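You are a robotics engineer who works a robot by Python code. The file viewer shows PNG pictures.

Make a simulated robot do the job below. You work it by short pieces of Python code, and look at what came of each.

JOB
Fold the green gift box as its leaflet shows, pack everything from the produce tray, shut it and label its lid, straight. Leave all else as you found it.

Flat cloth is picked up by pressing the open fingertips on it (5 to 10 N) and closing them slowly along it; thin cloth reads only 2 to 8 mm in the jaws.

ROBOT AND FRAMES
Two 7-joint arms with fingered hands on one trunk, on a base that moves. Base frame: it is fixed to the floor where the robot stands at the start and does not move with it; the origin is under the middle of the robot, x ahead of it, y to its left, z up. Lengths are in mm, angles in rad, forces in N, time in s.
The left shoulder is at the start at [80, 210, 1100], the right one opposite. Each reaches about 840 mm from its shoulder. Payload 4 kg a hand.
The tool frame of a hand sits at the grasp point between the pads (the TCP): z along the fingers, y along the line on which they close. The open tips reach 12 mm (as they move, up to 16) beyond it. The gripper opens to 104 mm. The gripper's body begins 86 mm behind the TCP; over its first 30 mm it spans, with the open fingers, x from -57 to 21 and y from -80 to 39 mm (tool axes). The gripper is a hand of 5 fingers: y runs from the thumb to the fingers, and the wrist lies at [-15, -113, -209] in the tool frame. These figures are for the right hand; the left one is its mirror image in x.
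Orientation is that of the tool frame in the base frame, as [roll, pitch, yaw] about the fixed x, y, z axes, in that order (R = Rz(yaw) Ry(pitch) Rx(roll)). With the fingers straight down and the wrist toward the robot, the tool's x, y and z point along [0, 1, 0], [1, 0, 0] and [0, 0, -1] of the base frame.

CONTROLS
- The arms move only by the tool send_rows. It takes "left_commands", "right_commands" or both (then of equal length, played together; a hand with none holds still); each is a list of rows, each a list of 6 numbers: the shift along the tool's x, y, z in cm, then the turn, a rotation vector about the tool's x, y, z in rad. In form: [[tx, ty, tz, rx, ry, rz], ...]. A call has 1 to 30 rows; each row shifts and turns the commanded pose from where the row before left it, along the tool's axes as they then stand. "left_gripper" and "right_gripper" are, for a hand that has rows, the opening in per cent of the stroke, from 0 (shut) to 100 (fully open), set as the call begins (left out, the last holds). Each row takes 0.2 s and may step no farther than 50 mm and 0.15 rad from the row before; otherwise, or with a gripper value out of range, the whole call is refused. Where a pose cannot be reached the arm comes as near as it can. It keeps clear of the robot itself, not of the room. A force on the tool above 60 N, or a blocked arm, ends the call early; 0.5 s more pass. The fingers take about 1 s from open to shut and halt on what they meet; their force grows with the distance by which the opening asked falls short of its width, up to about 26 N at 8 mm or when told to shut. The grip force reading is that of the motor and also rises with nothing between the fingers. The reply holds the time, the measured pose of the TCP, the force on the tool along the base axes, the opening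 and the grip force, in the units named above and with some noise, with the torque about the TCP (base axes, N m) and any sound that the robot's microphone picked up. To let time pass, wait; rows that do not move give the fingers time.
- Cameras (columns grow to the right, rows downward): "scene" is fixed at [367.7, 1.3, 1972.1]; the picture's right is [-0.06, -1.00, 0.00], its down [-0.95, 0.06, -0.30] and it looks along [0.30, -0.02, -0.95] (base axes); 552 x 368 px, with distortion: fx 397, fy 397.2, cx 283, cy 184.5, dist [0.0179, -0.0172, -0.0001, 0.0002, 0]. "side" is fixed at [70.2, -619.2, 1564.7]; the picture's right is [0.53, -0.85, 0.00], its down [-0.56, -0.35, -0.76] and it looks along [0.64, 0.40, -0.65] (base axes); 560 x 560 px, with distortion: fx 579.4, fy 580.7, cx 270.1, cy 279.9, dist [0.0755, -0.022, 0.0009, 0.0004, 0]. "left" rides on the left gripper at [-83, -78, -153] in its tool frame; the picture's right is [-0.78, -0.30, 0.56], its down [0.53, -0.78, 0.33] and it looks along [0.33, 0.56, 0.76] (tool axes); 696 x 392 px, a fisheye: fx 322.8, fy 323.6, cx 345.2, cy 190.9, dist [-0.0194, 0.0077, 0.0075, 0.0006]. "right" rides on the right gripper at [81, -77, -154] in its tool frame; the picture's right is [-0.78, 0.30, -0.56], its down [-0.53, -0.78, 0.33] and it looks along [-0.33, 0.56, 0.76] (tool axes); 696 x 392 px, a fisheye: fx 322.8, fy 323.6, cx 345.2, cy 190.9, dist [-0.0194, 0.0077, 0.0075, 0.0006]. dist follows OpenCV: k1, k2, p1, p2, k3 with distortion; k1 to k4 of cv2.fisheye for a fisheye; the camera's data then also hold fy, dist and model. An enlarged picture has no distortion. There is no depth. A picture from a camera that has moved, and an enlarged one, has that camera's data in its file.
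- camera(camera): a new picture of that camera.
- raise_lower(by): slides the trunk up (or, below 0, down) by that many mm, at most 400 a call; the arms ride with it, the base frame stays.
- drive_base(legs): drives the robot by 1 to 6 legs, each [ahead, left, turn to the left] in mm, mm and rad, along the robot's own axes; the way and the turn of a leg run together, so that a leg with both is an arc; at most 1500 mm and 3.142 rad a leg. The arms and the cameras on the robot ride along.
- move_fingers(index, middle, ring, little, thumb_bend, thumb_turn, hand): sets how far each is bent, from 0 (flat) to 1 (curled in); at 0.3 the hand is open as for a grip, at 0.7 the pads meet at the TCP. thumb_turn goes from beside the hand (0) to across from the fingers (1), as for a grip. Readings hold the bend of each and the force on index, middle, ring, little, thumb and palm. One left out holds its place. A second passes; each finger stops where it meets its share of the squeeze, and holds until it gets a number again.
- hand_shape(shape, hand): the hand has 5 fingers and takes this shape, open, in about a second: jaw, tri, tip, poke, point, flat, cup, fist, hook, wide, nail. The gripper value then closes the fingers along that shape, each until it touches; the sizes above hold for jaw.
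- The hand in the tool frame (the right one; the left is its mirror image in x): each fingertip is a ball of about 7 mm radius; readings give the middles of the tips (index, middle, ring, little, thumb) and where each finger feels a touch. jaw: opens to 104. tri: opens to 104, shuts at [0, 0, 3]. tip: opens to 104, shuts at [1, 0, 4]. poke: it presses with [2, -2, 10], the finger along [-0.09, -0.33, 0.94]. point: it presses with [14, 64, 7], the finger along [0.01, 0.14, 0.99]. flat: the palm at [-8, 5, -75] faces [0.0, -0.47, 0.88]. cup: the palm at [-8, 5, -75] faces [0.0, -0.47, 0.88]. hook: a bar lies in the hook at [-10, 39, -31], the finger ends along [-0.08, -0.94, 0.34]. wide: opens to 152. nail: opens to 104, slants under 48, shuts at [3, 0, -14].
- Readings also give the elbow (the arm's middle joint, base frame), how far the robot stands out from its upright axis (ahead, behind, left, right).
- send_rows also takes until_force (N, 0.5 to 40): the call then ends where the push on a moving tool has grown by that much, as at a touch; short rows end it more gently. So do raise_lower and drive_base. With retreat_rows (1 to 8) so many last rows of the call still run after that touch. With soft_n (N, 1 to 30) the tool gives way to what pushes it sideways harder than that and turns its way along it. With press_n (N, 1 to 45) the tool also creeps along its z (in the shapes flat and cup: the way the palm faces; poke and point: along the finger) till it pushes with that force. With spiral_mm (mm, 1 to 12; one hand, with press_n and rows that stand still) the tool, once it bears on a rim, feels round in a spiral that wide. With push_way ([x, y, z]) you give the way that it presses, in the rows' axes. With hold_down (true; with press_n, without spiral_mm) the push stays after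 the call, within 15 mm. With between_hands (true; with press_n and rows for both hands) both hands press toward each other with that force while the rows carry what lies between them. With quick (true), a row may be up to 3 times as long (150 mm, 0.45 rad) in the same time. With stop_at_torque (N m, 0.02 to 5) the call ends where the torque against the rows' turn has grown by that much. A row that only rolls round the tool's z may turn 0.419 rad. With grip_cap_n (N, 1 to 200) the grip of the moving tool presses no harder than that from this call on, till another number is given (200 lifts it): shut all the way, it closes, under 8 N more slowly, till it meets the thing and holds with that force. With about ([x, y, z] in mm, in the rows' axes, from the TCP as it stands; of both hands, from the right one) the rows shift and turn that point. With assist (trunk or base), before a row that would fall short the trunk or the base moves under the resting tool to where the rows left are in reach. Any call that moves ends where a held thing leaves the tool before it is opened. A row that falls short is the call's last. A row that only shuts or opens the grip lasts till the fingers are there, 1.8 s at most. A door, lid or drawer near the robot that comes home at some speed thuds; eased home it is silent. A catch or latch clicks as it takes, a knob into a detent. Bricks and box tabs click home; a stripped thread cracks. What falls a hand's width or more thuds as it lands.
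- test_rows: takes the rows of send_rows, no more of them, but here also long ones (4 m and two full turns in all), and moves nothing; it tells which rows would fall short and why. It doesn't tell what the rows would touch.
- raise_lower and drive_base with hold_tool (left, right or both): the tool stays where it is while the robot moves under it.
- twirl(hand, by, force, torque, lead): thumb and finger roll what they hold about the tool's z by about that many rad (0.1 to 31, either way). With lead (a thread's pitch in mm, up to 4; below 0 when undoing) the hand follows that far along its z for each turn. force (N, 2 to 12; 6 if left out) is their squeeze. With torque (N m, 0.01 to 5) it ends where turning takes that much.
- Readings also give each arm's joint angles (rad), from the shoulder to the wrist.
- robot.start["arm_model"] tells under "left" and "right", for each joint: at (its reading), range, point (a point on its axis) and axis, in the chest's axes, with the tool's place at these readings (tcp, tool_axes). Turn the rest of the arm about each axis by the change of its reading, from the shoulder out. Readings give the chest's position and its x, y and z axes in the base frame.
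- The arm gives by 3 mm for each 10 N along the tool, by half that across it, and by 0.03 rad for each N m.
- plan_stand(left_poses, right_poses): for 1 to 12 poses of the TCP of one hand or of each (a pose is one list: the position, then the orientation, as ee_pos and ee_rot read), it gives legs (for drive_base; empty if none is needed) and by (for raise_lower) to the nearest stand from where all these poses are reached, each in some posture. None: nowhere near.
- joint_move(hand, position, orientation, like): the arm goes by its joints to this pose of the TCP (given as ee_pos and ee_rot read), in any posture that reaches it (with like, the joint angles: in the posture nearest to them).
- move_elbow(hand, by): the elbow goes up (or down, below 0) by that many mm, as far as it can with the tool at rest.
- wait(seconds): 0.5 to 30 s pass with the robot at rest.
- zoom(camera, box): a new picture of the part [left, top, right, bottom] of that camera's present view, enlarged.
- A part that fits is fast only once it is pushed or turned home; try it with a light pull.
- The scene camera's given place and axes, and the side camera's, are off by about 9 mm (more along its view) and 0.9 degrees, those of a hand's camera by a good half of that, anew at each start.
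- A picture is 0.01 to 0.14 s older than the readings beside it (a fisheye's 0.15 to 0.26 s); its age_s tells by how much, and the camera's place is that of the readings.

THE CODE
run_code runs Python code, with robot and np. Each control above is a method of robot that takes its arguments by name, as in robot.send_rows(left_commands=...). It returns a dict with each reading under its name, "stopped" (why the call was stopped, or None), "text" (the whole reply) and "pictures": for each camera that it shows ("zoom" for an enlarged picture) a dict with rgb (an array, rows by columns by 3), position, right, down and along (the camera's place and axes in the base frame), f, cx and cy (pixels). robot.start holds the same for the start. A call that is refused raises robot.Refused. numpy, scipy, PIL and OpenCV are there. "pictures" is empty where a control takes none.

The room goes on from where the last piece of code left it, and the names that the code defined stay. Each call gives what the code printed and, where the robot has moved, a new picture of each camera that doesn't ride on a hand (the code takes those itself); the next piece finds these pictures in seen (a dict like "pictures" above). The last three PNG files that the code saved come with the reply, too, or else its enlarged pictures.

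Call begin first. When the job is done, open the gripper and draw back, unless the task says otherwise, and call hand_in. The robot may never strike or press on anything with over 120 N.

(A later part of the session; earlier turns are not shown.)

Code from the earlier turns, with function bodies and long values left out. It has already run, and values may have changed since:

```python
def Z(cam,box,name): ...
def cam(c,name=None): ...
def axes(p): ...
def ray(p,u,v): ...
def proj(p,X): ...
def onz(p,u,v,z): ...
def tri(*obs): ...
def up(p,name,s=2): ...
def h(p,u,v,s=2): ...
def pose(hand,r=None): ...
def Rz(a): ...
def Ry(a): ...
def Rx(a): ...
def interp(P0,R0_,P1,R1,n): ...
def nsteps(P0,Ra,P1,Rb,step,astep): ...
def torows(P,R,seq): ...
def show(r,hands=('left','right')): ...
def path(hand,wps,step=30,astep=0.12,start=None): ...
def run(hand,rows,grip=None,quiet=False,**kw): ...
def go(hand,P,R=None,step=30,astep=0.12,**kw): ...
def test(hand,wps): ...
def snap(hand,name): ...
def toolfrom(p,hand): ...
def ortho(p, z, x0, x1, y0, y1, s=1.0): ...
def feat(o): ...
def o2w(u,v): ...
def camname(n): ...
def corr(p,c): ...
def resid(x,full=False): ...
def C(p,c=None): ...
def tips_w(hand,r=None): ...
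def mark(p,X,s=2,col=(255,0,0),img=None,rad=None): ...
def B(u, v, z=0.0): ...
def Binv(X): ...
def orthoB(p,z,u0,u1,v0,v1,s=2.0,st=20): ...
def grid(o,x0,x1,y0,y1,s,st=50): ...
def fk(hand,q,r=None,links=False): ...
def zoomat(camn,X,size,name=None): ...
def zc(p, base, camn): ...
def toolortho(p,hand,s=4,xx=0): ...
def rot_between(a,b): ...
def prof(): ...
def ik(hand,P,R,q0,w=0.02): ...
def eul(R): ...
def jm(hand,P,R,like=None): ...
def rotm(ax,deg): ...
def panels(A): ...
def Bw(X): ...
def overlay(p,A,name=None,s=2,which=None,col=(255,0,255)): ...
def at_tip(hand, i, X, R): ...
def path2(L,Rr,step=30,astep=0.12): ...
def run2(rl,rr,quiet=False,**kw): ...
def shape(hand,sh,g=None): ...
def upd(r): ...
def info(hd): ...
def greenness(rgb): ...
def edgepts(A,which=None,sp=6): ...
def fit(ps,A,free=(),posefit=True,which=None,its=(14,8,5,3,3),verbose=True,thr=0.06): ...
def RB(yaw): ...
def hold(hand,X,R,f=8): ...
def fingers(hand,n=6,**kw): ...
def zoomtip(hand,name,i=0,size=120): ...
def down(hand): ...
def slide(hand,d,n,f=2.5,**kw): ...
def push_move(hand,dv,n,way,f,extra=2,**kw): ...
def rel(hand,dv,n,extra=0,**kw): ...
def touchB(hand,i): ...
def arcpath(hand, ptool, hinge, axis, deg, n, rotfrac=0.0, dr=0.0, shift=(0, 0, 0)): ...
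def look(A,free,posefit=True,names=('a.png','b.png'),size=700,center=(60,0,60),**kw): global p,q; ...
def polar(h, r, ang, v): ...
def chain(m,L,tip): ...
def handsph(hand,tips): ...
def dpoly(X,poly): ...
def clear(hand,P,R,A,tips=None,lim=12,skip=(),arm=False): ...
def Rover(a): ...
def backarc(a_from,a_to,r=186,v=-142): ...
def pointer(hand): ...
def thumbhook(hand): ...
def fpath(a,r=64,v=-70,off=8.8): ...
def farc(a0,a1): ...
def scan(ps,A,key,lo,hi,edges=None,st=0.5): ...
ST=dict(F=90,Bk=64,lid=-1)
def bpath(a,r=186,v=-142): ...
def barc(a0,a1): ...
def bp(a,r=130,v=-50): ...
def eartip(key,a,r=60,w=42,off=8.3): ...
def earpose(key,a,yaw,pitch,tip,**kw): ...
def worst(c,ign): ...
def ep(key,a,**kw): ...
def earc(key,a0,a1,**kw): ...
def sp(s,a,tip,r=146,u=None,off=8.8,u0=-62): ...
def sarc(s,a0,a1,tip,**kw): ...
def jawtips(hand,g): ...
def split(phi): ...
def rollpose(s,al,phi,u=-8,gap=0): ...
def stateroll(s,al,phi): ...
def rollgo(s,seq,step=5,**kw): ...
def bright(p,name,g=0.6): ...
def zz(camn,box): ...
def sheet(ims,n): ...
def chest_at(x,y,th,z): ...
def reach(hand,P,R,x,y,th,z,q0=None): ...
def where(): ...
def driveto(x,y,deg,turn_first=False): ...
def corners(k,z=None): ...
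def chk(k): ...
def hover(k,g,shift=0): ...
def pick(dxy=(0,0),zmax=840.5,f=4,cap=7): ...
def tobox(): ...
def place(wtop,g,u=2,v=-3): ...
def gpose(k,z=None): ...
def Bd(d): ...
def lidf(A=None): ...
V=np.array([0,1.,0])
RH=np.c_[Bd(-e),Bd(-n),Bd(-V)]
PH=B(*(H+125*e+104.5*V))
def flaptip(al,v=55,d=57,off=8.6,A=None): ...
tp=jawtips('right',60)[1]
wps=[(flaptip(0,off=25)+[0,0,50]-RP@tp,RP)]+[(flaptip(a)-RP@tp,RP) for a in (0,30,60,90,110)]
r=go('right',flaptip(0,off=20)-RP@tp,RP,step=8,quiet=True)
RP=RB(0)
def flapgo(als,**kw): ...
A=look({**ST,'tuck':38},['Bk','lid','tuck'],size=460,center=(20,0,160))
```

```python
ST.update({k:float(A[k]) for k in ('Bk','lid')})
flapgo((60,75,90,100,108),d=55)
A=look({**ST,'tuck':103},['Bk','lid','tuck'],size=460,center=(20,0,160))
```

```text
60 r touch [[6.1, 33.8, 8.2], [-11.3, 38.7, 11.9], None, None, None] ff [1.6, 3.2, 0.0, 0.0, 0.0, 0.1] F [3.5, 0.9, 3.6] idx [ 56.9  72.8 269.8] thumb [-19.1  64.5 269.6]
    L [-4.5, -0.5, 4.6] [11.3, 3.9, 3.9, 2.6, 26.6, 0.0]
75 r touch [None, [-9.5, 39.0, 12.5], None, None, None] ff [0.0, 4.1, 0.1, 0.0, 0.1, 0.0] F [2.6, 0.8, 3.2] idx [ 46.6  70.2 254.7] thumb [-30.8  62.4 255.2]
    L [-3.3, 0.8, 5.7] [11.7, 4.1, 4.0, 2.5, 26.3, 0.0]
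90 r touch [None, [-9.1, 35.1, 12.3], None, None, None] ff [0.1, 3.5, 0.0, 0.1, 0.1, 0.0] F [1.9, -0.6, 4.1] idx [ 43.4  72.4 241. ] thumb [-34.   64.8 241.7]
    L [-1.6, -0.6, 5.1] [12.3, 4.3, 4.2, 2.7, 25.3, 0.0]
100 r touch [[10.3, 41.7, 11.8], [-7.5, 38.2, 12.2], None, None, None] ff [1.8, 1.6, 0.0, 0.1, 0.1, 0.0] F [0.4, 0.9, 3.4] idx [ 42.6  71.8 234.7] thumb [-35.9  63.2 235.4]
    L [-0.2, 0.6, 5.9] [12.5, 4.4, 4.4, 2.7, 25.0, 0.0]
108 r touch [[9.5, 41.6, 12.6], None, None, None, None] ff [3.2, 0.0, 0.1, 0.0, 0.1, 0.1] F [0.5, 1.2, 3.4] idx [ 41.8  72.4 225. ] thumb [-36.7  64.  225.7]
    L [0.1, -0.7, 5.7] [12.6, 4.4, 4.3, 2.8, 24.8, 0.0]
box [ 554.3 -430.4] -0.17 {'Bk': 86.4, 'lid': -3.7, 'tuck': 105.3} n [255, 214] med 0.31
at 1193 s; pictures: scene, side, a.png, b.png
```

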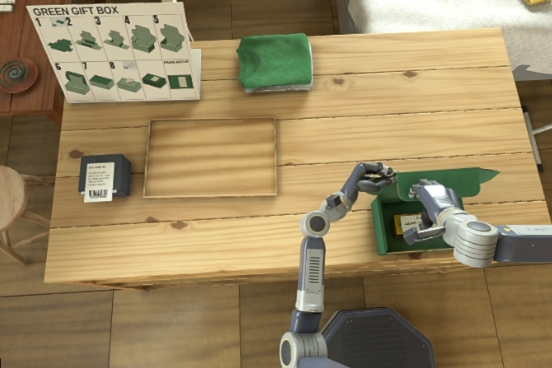

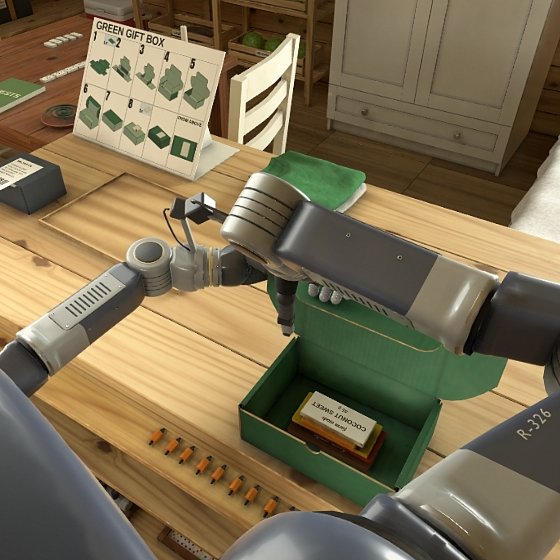

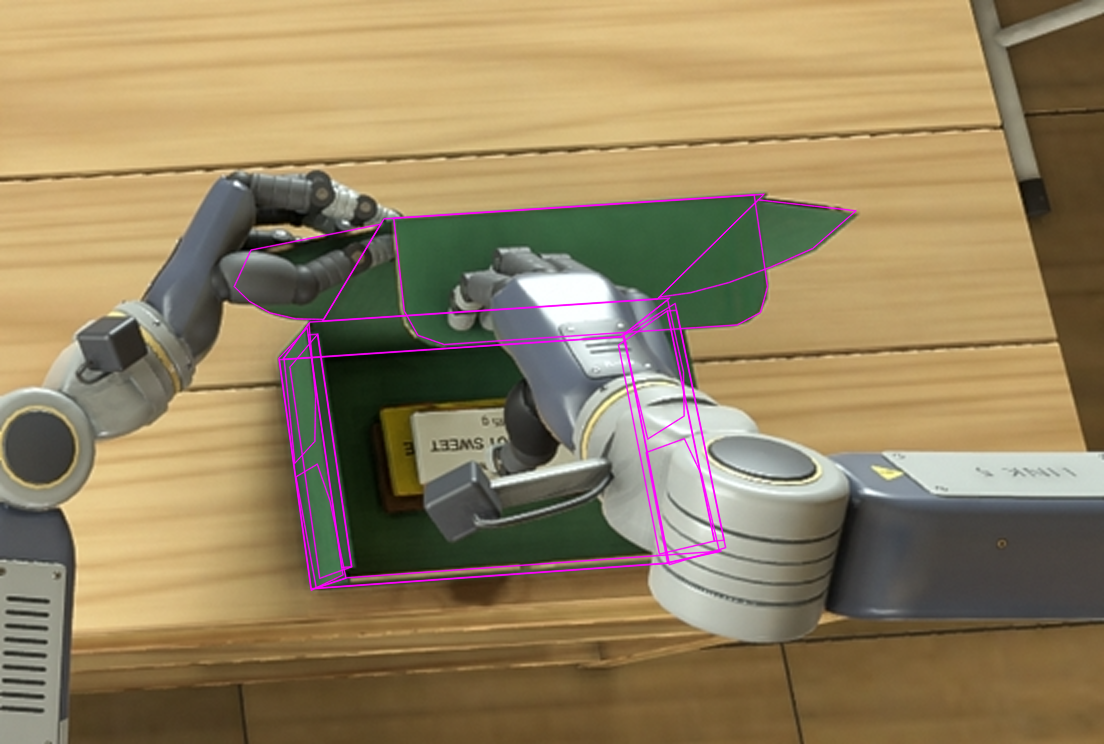

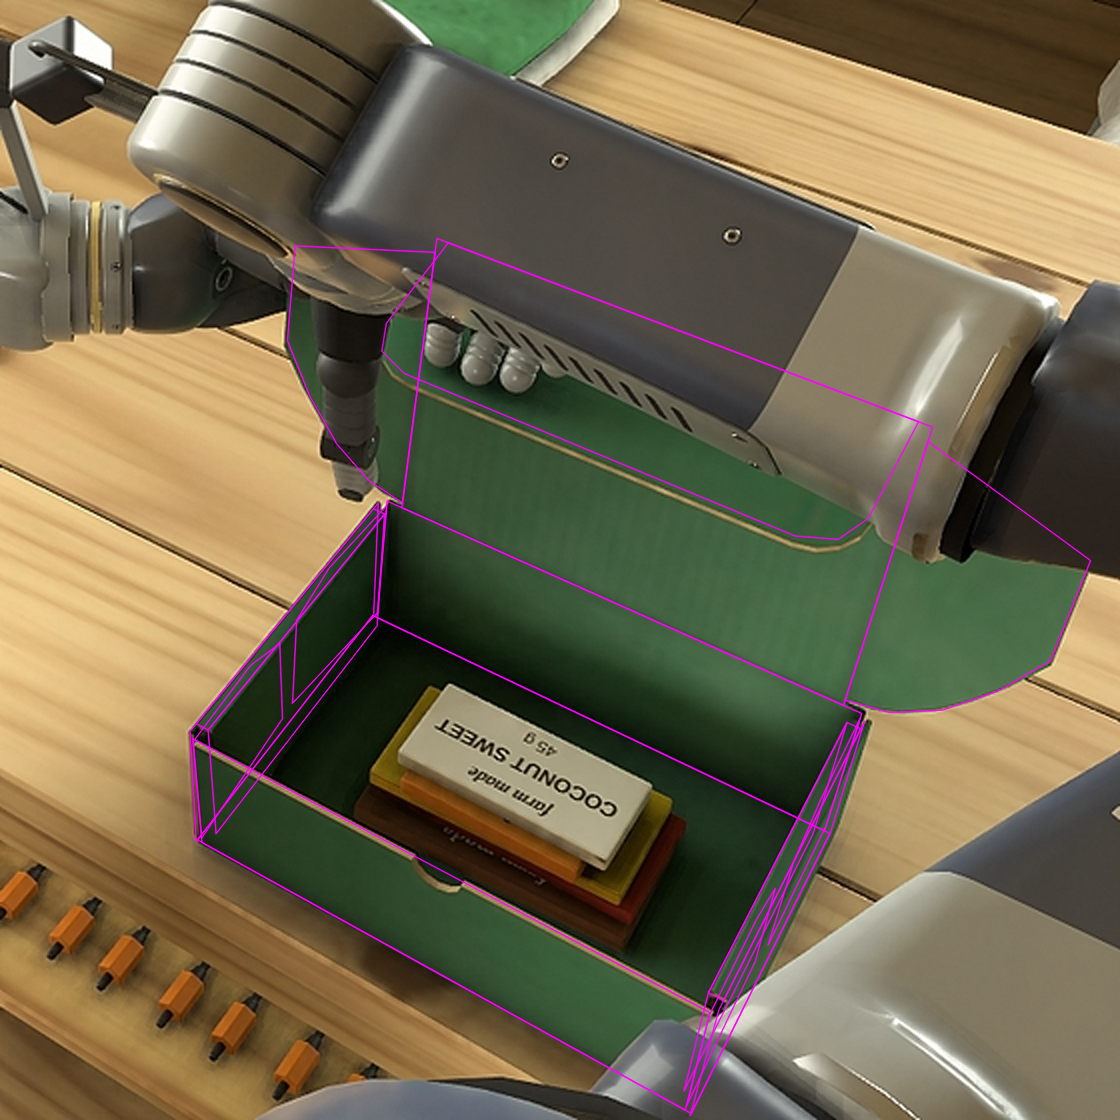

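```python
flapgo((98,88,78,68,58),d=55)
P,R=pose('right'); r=go('right',P+[0,0,40],R,quiet=True)
r=go('right',np.array([560,-660,1170.]),RB(50),quiet=True)
A=look({**ST,'tuck':75},['Bk','lid','tuck'],size=460,center=(20,0,160))
```

```text
98 r touch [[9.4, 39.0, 11.2], [-7.2, 37.4, 12.3], None, None, None] ff [0.9, 1.6, 0.0, 0.1, 0.1, 0.0] F [0.3, 0.2, 2.0] idx [ 40.   71.8 232.2] thumb [-36.4  64.3 233.1]
    L [1.7, -0.5, 5.3] [12.9, 4.7, 4.4, 2.8, 23.9, 0.0]
88 r touch [None, [-7.9, 37.1, 12.3], None, None, None] ff [0.1, 1.0, 0.0, 0.0, 0.0, 0.0] F [0.5, 0.6, 1.0] idx [ 44.8  71.3 245.5] thumb [-32.   62.4 246.7]
    L [1.6, -0.1, 5.5] [13.0, 4.7, 4.3, 2.6, 23.7, 0.0]
78 r touch [None, [-9.9, 38.4, 13.2], None, None, None] ff [0.0, 0.7, 0.1, 0.0, 0.0, 0.1] F [-0.2, 0.2, 0.4] idx [ 47.1  73.1 252.2] thumb [-29.8  64.2 252.9]
    L [1.6, -0.6, 4.5] [12.8, 4.9, 3.6, 2.9, 23.6, 0.0]
68 r touch None ff [0.0, 0.0, 0.0, 0.0, 0.0, 0.0] F [0.5, -0.1, 0.3] idx [ 49.6  71.5 262. ] thumb [-27.3  62.7 262.7]
    L [1.6, -0.4, 5.2] [13.2, 5.0, 3.2, 3.1, 23.4, 0.0]
58 r touch None ff [0.0, 0.1, 0.0, 0.0, 0.1, 0.0] F [0.2, 0.6, -0.1] idx [ 57.4  72.2 268.8] thumb [-19.5  63.5 269.7]
    L [1.2, -0.5, 4.4] [13.1, 4.9, 3.1, 3.2, 23.4, 0.0]
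box [ 554.4 -430.6] 0.01 {'Bk': 86.6, 'lid': -4.9, 'tuck': 72.9} n [305, 342] med 0.42
at 1202 s; pictures: scene, side, a.png, b.png
```

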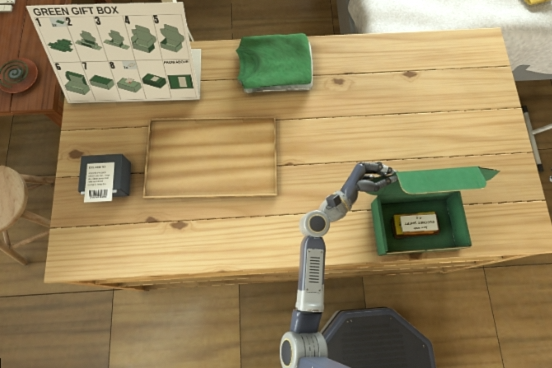

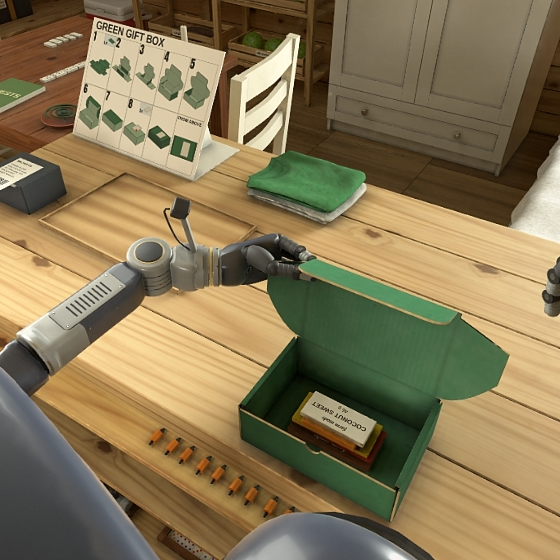

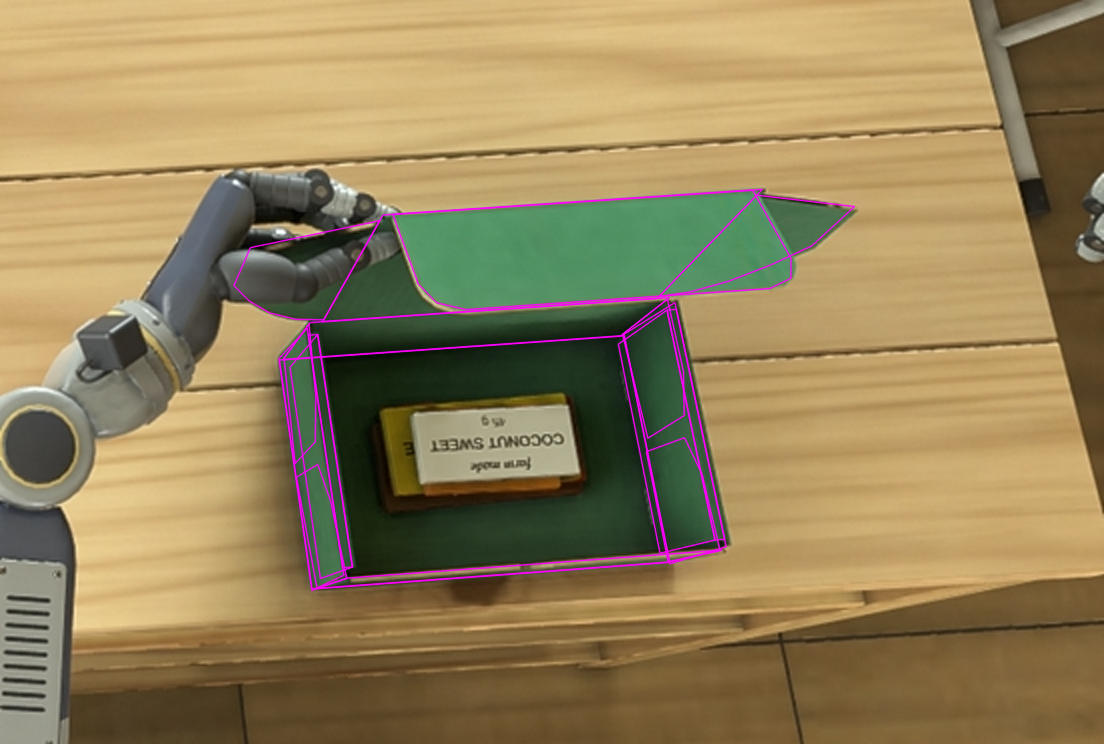

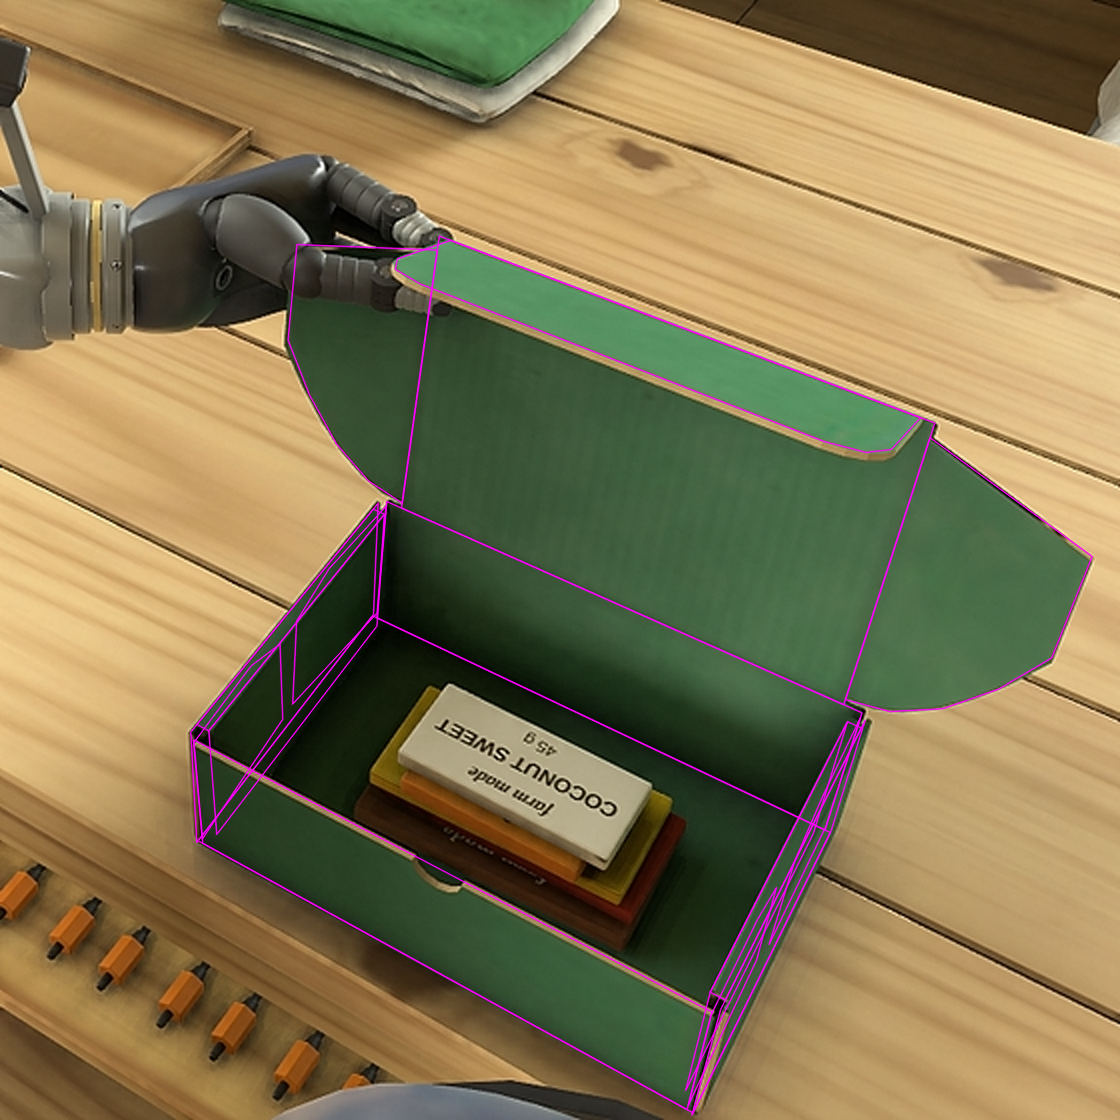

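```python
ST.update({k:float(A[k]) for k in ('Bk','lid')}); ST['tuck']=74
def topholder(hand,vc,g=70,d=9):
    s=1 if hand=='right' else -1; R=RB(s*86); T=jawtips(hand,g); m=(T[0]+T[4])/2
    X=flaptip(ST['tuck'],v=vc,d=d,off=9.5); return X-R@m,R
def wingpose(s,al,g=60,d=56,sl=90,off=8.6,A=None):
    H,e,n=lidf(A); a=np.radians(al); b=np.radians(np.interp(al,[60,130],[0,35]))
    X=H+sl*e+s*107.5*V+d*(s*V*np.cos(a)+n*np.sin(a))+off*(s*V*np.sin(a)-n*np.cos(a))
    z=Bd(-s*V*np.cos(b)-n*np.sin(b)); y=Bd(-n*np.cos(b)+s*V*np.sin(b)); R=np.c_[np.cross(y,z),y,z]
    return B(*X)-R@jawtips('left' if s>0 else 'right',g)[1],R
Pt,Rt=topholder('right',-15)
print(clear('right',Pt,Rt,ST,tips=jawtips('right',70),lim=10,arm=True))
for a in (0,30,60,90,110,130): print(a,clear('left',*wingpose(1,a),{**ST,'wL':a},tips=jawtips('left',60),lim=10,arm=True))
print(robot.test_rows(left_commands=path('left',[wingpose(1,a) for a in (0,30,60,90,110,130)],200,1))['text'].split('\n')[0])
r=go('right',Pt+[0,0,50],Rt,quiet=True,grip=70); r=go('right',Pt+[0,0,12],Rt,step=10,quiet=True); r=run('right',[[0]*6]*3,quiet=True); info('right')
print(Binv(flaptip(74,v=0,d=0,off=0)))
r=rel('right',[0,0,-20],10,until_force=2.5); print(r['stopped']); info('right')
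p=zoomat('scene',B(80,0,220),300,'a.png'); q=zoomat('side',B(80,0,220),300,'b.png')
```

```text
{'index3-lid': 4, 'middle3-lid': 9, 'thumb3-lid': 5, 'index3-tuck': 1, 'middle3-tuck': 9, 'thumb3-tuck': 1}
0 {'index2-wL': 9, 'index3-wL': 0, 'middle3-wL': 0, 'ring3-wL': 1, 'little3-wL': 4}
30 {'index3-wL': 0, 'middle3-wL': 0, 'ring3-wL': 3}
60 {'index3-wL': 1, 'middle3-wL': 0, 'ring3-wL': 4}
90 {'index3-wL': 1, 'middle3-wL': 0, 'ring3-wL': 4}
110 {'index3-wL': 1, 'middle3-wL': 0, 'ring3-wL': 4}
130 {'index3-wL': 1, 'middle3-wL': 0, 'ring3-wL': 4}
every row is in reach
r touch None ff [0.0, 0.0, 0.0, 0.0, 0.1, 0.0] F [-0.2, 0.0, 0.6] idx [ 97.4  29.8 248.5] thumb [ 98.  -58.  251.1]
[102.7   0.  227.3]
stopped in row 8 (right hand): the force on the tool changed by as much as was asked; the commanded pose now lies on the row's line, as far along as the tool got
r touch None ff [0.2, 0.0, 0.0, 0.1, 0.0, 0.0] F [0.5, 0.3, -0.1] idx [ 98.5  31.  239.2] thumb [ 98.9 -56.8 241.9]
at 1208 s; pictures: scene, side, a.png, b.png
```

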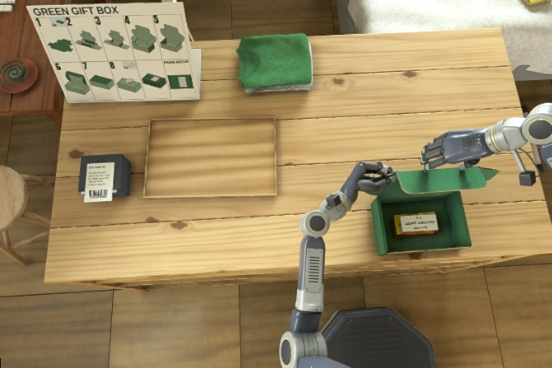

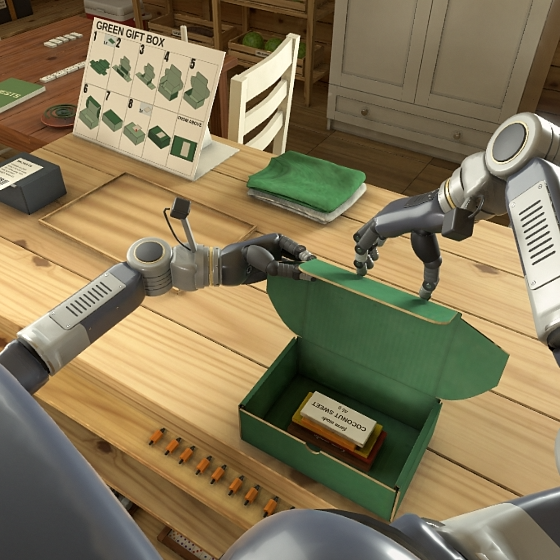

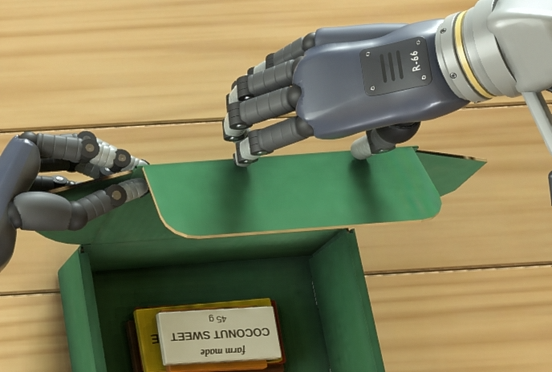

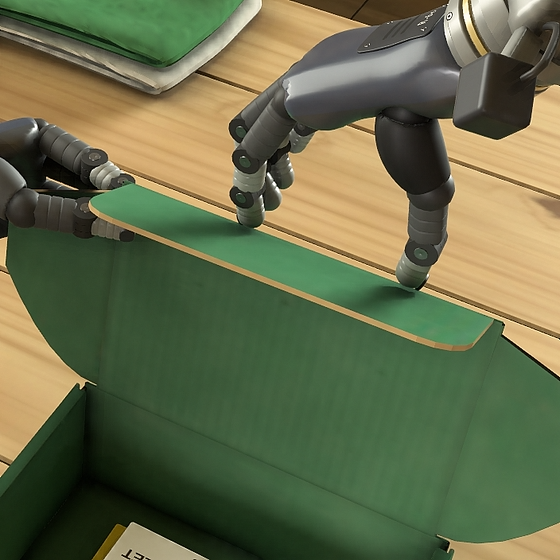

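```python
r=run('right',[[0]*6]*6,press_n=11,hold_down=True,quiet=True); info('right')
r=run('left',[[0]*6]*5,grip=35,quiet=True); info('left'); info('right')
P,R=pose('left'); P1,R1=wingpose(1,0,off=18)
r=go('left',P+Bd([0,45,0]),R,step=10,quiet=True)
r=go('left',P1,R1,step=8,quiet=True,grip=60); info('left'); info('right')
A=look(ST,['Bk','lid','tuck','wL'],size=460,center=(20,0,160))
```

```text
r touch [[9.5, 47.0, 10.8], None, None, None, [4.4, -49.7, 11.7]] ff [4.0, 0.1, 0.0, 0.0, 6.3, 0.1] F [0.8, -0.1, 11.2] idx [ 98.1  30.7 237.4] thumb [ 98.7 -57.1 240. ]
l touch None ff [0.0, 0.0, 0.0, 0.0, 0.0, 0.1] F [-0.5, -0.3, -0.3] idx [123.4  98.8 208.4] thumb [ 72.7 100.6 206.3]
r touch [[10.9, 45.3, 11.7], None, None, None, [3.1, -44.8, 11.0]] ff [5.3, 0.1, 0.0, 0.0, 4.8, 0.2] F [1.7, -1.3, 10.0] idx [ 98.6  28.6 237.5] thumb [100.4 -53.9 238.5]
l touch None ff [0.1, 0.1, 0.1, 0.1, 0.1, 0.0] F [0.0, -0.3, -0.7] idx [112.1 162.1 183.7] thumb [ 35.6 163.2 188.7]
r touch [[9.9, 45.0, 10.7], None, None, None, [3.1, -44.9, 11.7]] ff [5.5, 0.1, 0.0, 0.0, 6.3, 0.0] F [0.9, 0.6, 12.5] idx [ 98.3  30.4 238. ] thumb [100.  -53.7 238.5]
box [ 554.3 -430.8] -0.05 {'Bk': 85.5, 'lid': -2.9, 'tuck': 80.7, 'wL': 3.4} n [290, 343] med 0.6
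at 1215 s; pictures: scene, side, a.png, b.png
```

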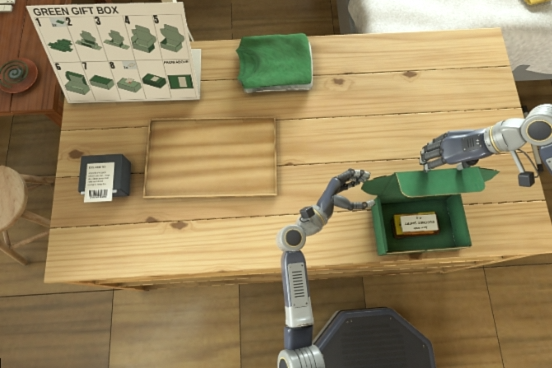

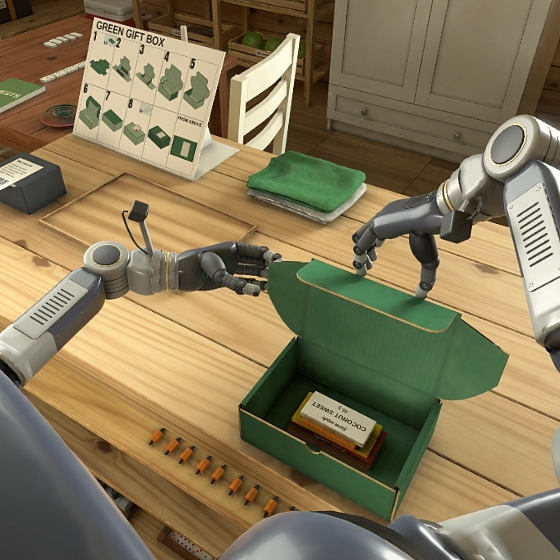

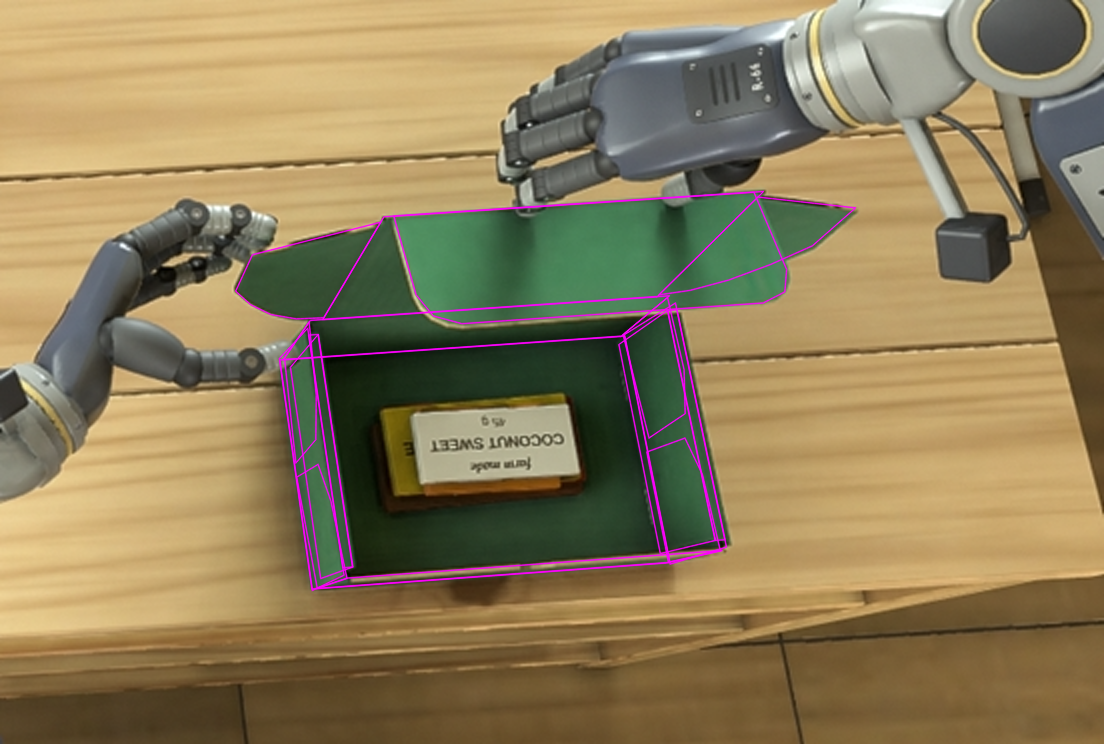

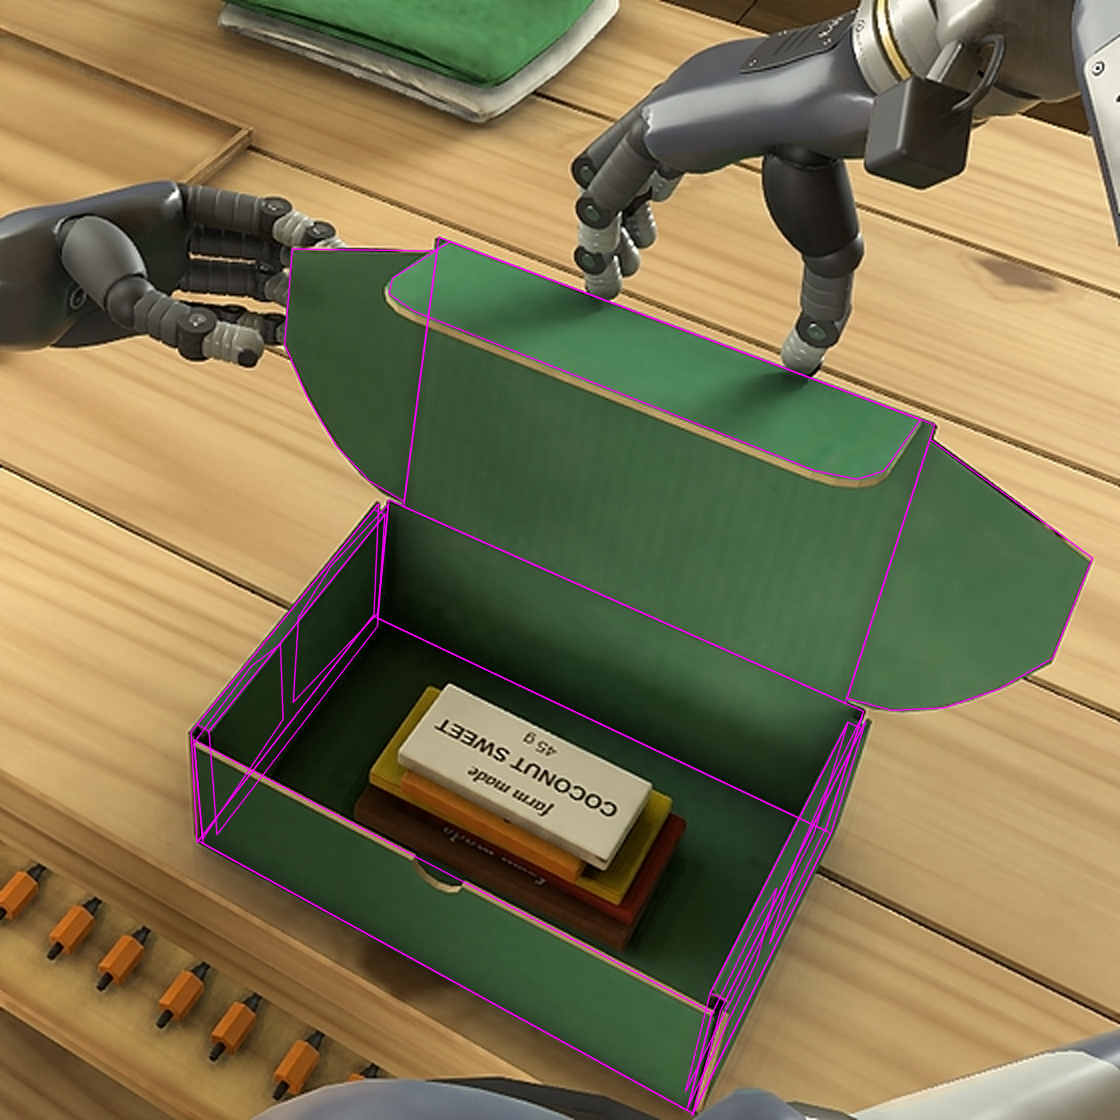

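```python
ST.update({k:float(A[k]) for k in ('Bk','lid')})
def winggo(s,als,step=6,**kw):
    hd,ot=('left','right') if s>0 else ('right','left')
    for a in als:
        r=go(hd,*wingpose(s,a,**kw),step=step,astep=0.06,quiet=True); print(a,end=' '); info(hd); print('    holder',r[ot+'_wrist_force'],r[ot+'_finger forces'])
        if r['stopped']: print(r['stopped']); break
        if r[ot+'_wrist_force'][2]<5: print('holder lost'); break
winggo(1,(15,40,65))
A=look({**ST,'wL':62,'tuck':81},['Bk','lid','tuck','wL'],size=460,center=(20,0,160))
```

```text
15 l touch [[-5.3, 32.5, 5.1], [12.1, 32.6, 4.6], None, None, None] ff [0.5, 0.4, 0.2, 0.0, 0.0, 0.0] F [0.6, 0.3, 1.2] idx [ 92.9 164.7 184.8] thumb [ 14.2 165.7 188.9]
    holder [0.1, -0.1, 11.6] [5.6, 0.0, 0.1, 0.0, 5.6, 0.0]
40 l touch [None, [11.6, 31.3, 6.5], None, None, None] ff [0.1, 0.5, 0.2, 0.1, 0.0, 0.0] F [0.1, 0.6, -0.4] idx [ 65.9 157.1 187.2] thumb [-12.2 158.1 190.3]
    holder [-0.5, 1.0, -0.6] [0.1, 0.0, 0.1, 0.0, 0.0, 0.0]
holder lost
box [ 548.1 -435.4] 2.26 {'Bk': 85.6, 'lid': 3.4, 'tuck': 71.6, 'wL': 18.3} n [306, 339] med 0.71
at 1219 s; pictures: scene, side, a.png, b.png
```

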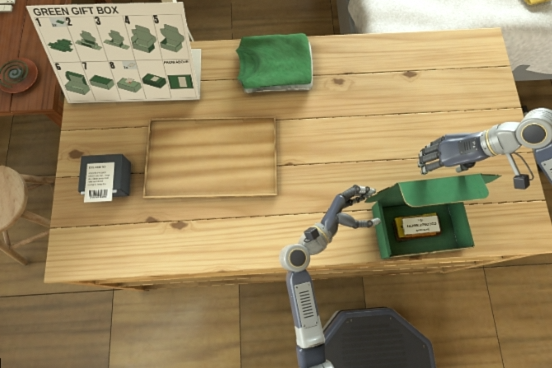

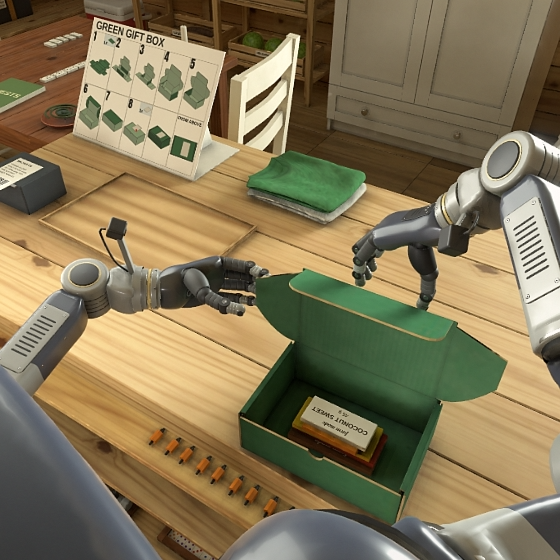

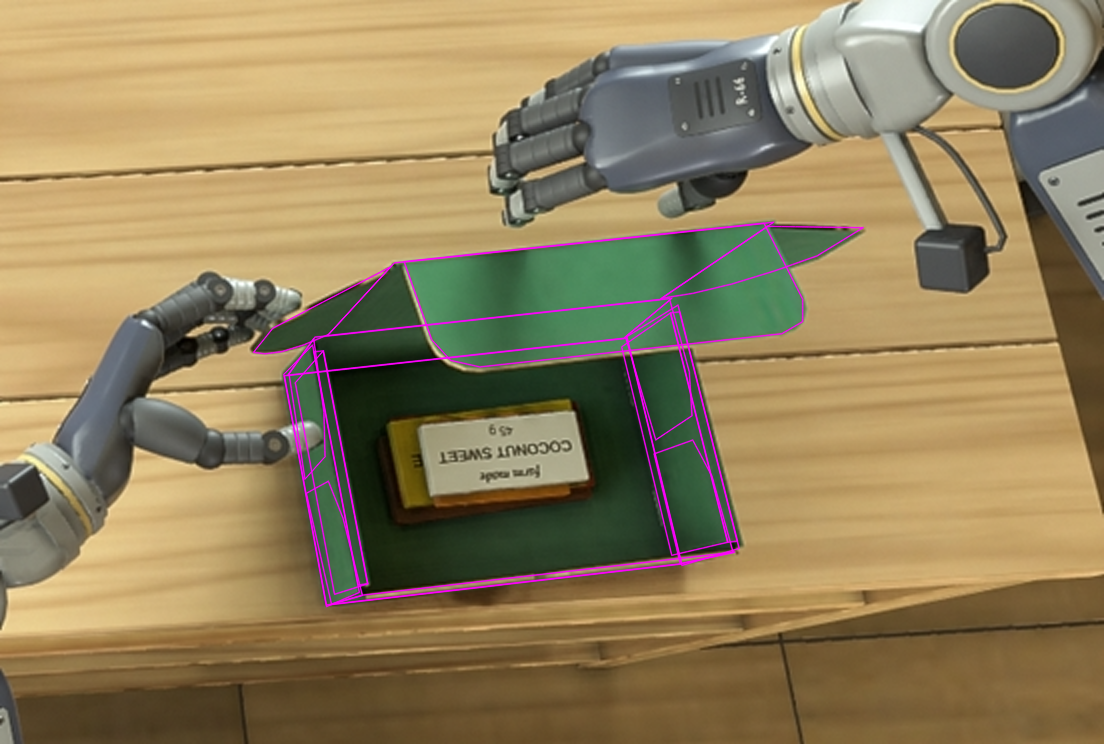

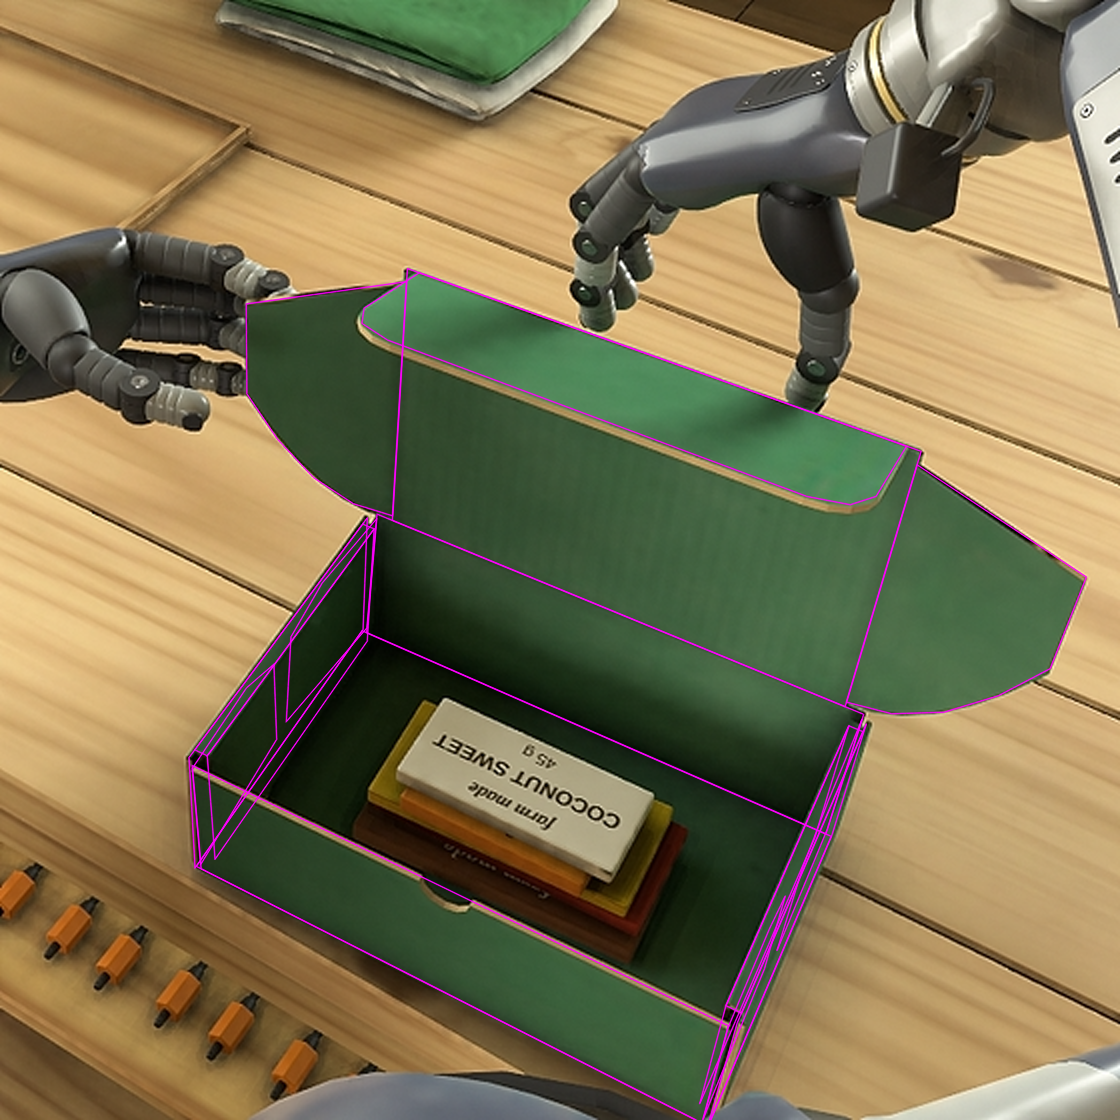

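```python
P,R=pose('right'); r=go('right',P+[0,0,70],R,step=15,quiet=True)
P,R=pose('left'); r=go('left',P+Bd([30,20,0]),R,step=8,quiet=True)
r=go('right',B(60,-230,300),RB(86),quiet=True)
r=shape('right','tri',55); r=run('right',[[0]*6]*10,quiet=True); print(r['right_fingertips'])
A=look({**ST,'wL':10,'tuck':73,'lid':3},['Bk','lid','tuck','wL','wR'],size=460,center=(20,0,160))
ST.update({k:float(A[k]) for k in ('Bk','lid','tuck','wL','wR')})
for u in (-56,-52,-48):
    for w in (13,60,110): print(u,w,clear('right',B(u,-20,w),RB(90),ST,lim=10,skip=('base',)))
```

```text
[[8.6, 35.3, 4.8], [-8.5, 36.2, 4.1], [-25.3, -7.8, -56.8], [-35.2, -7.0, -61.0], [0.3, -36.8, 2.5]]
box [ 548.2 -435.1] 2.43 {'Bk': 83.7, 'lid': 4.4, 'tuck': 71.7, 'wL': 13.3, 'wR': 3.6} n [348, 358] med 0.47
-56 13 {'index1-F': 0, 'index2-F': 2, 'index3-F': 3, 'thumb1-F': -4, 'thumb2-F': -2, 'thumb3-F': 4, 'palm-F': 8, 'index3-table': 1, 'middle3-table': 2, 'thumb3-table': 3}
-56 60 {'index2-F': 4, 'index3-F': 5, 'thumb2-F': 5, 'thumb3-F': 6}
-56 110 {}
-52 13 {'index1-F': 4, 'index2-F': 6, 'index3-F': 7, 'thumb1-F': 0, 'thumb2-F': 2, 'thumb3-F': 8, 'index3-table': 1, 'middle3-table': 2, 'thumb3-table': 3}
-52 60 {'index2-F': 8, 'index3-F': 9, 'thumb2-F': 9, 'thumb3-F': 10}
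-52 110 {}
-48 13 {'index1-F': 8, 'index2-F': 10, 'thumb1-F': 4, 'thumb2-F': 6, 'index3-table': 1, 'middle3-table': 2, 'thumb3-table': 3}
-48 60 {}
-48 110 {}
at 1229 s; pictures: scene, side, a.png, b.png
```

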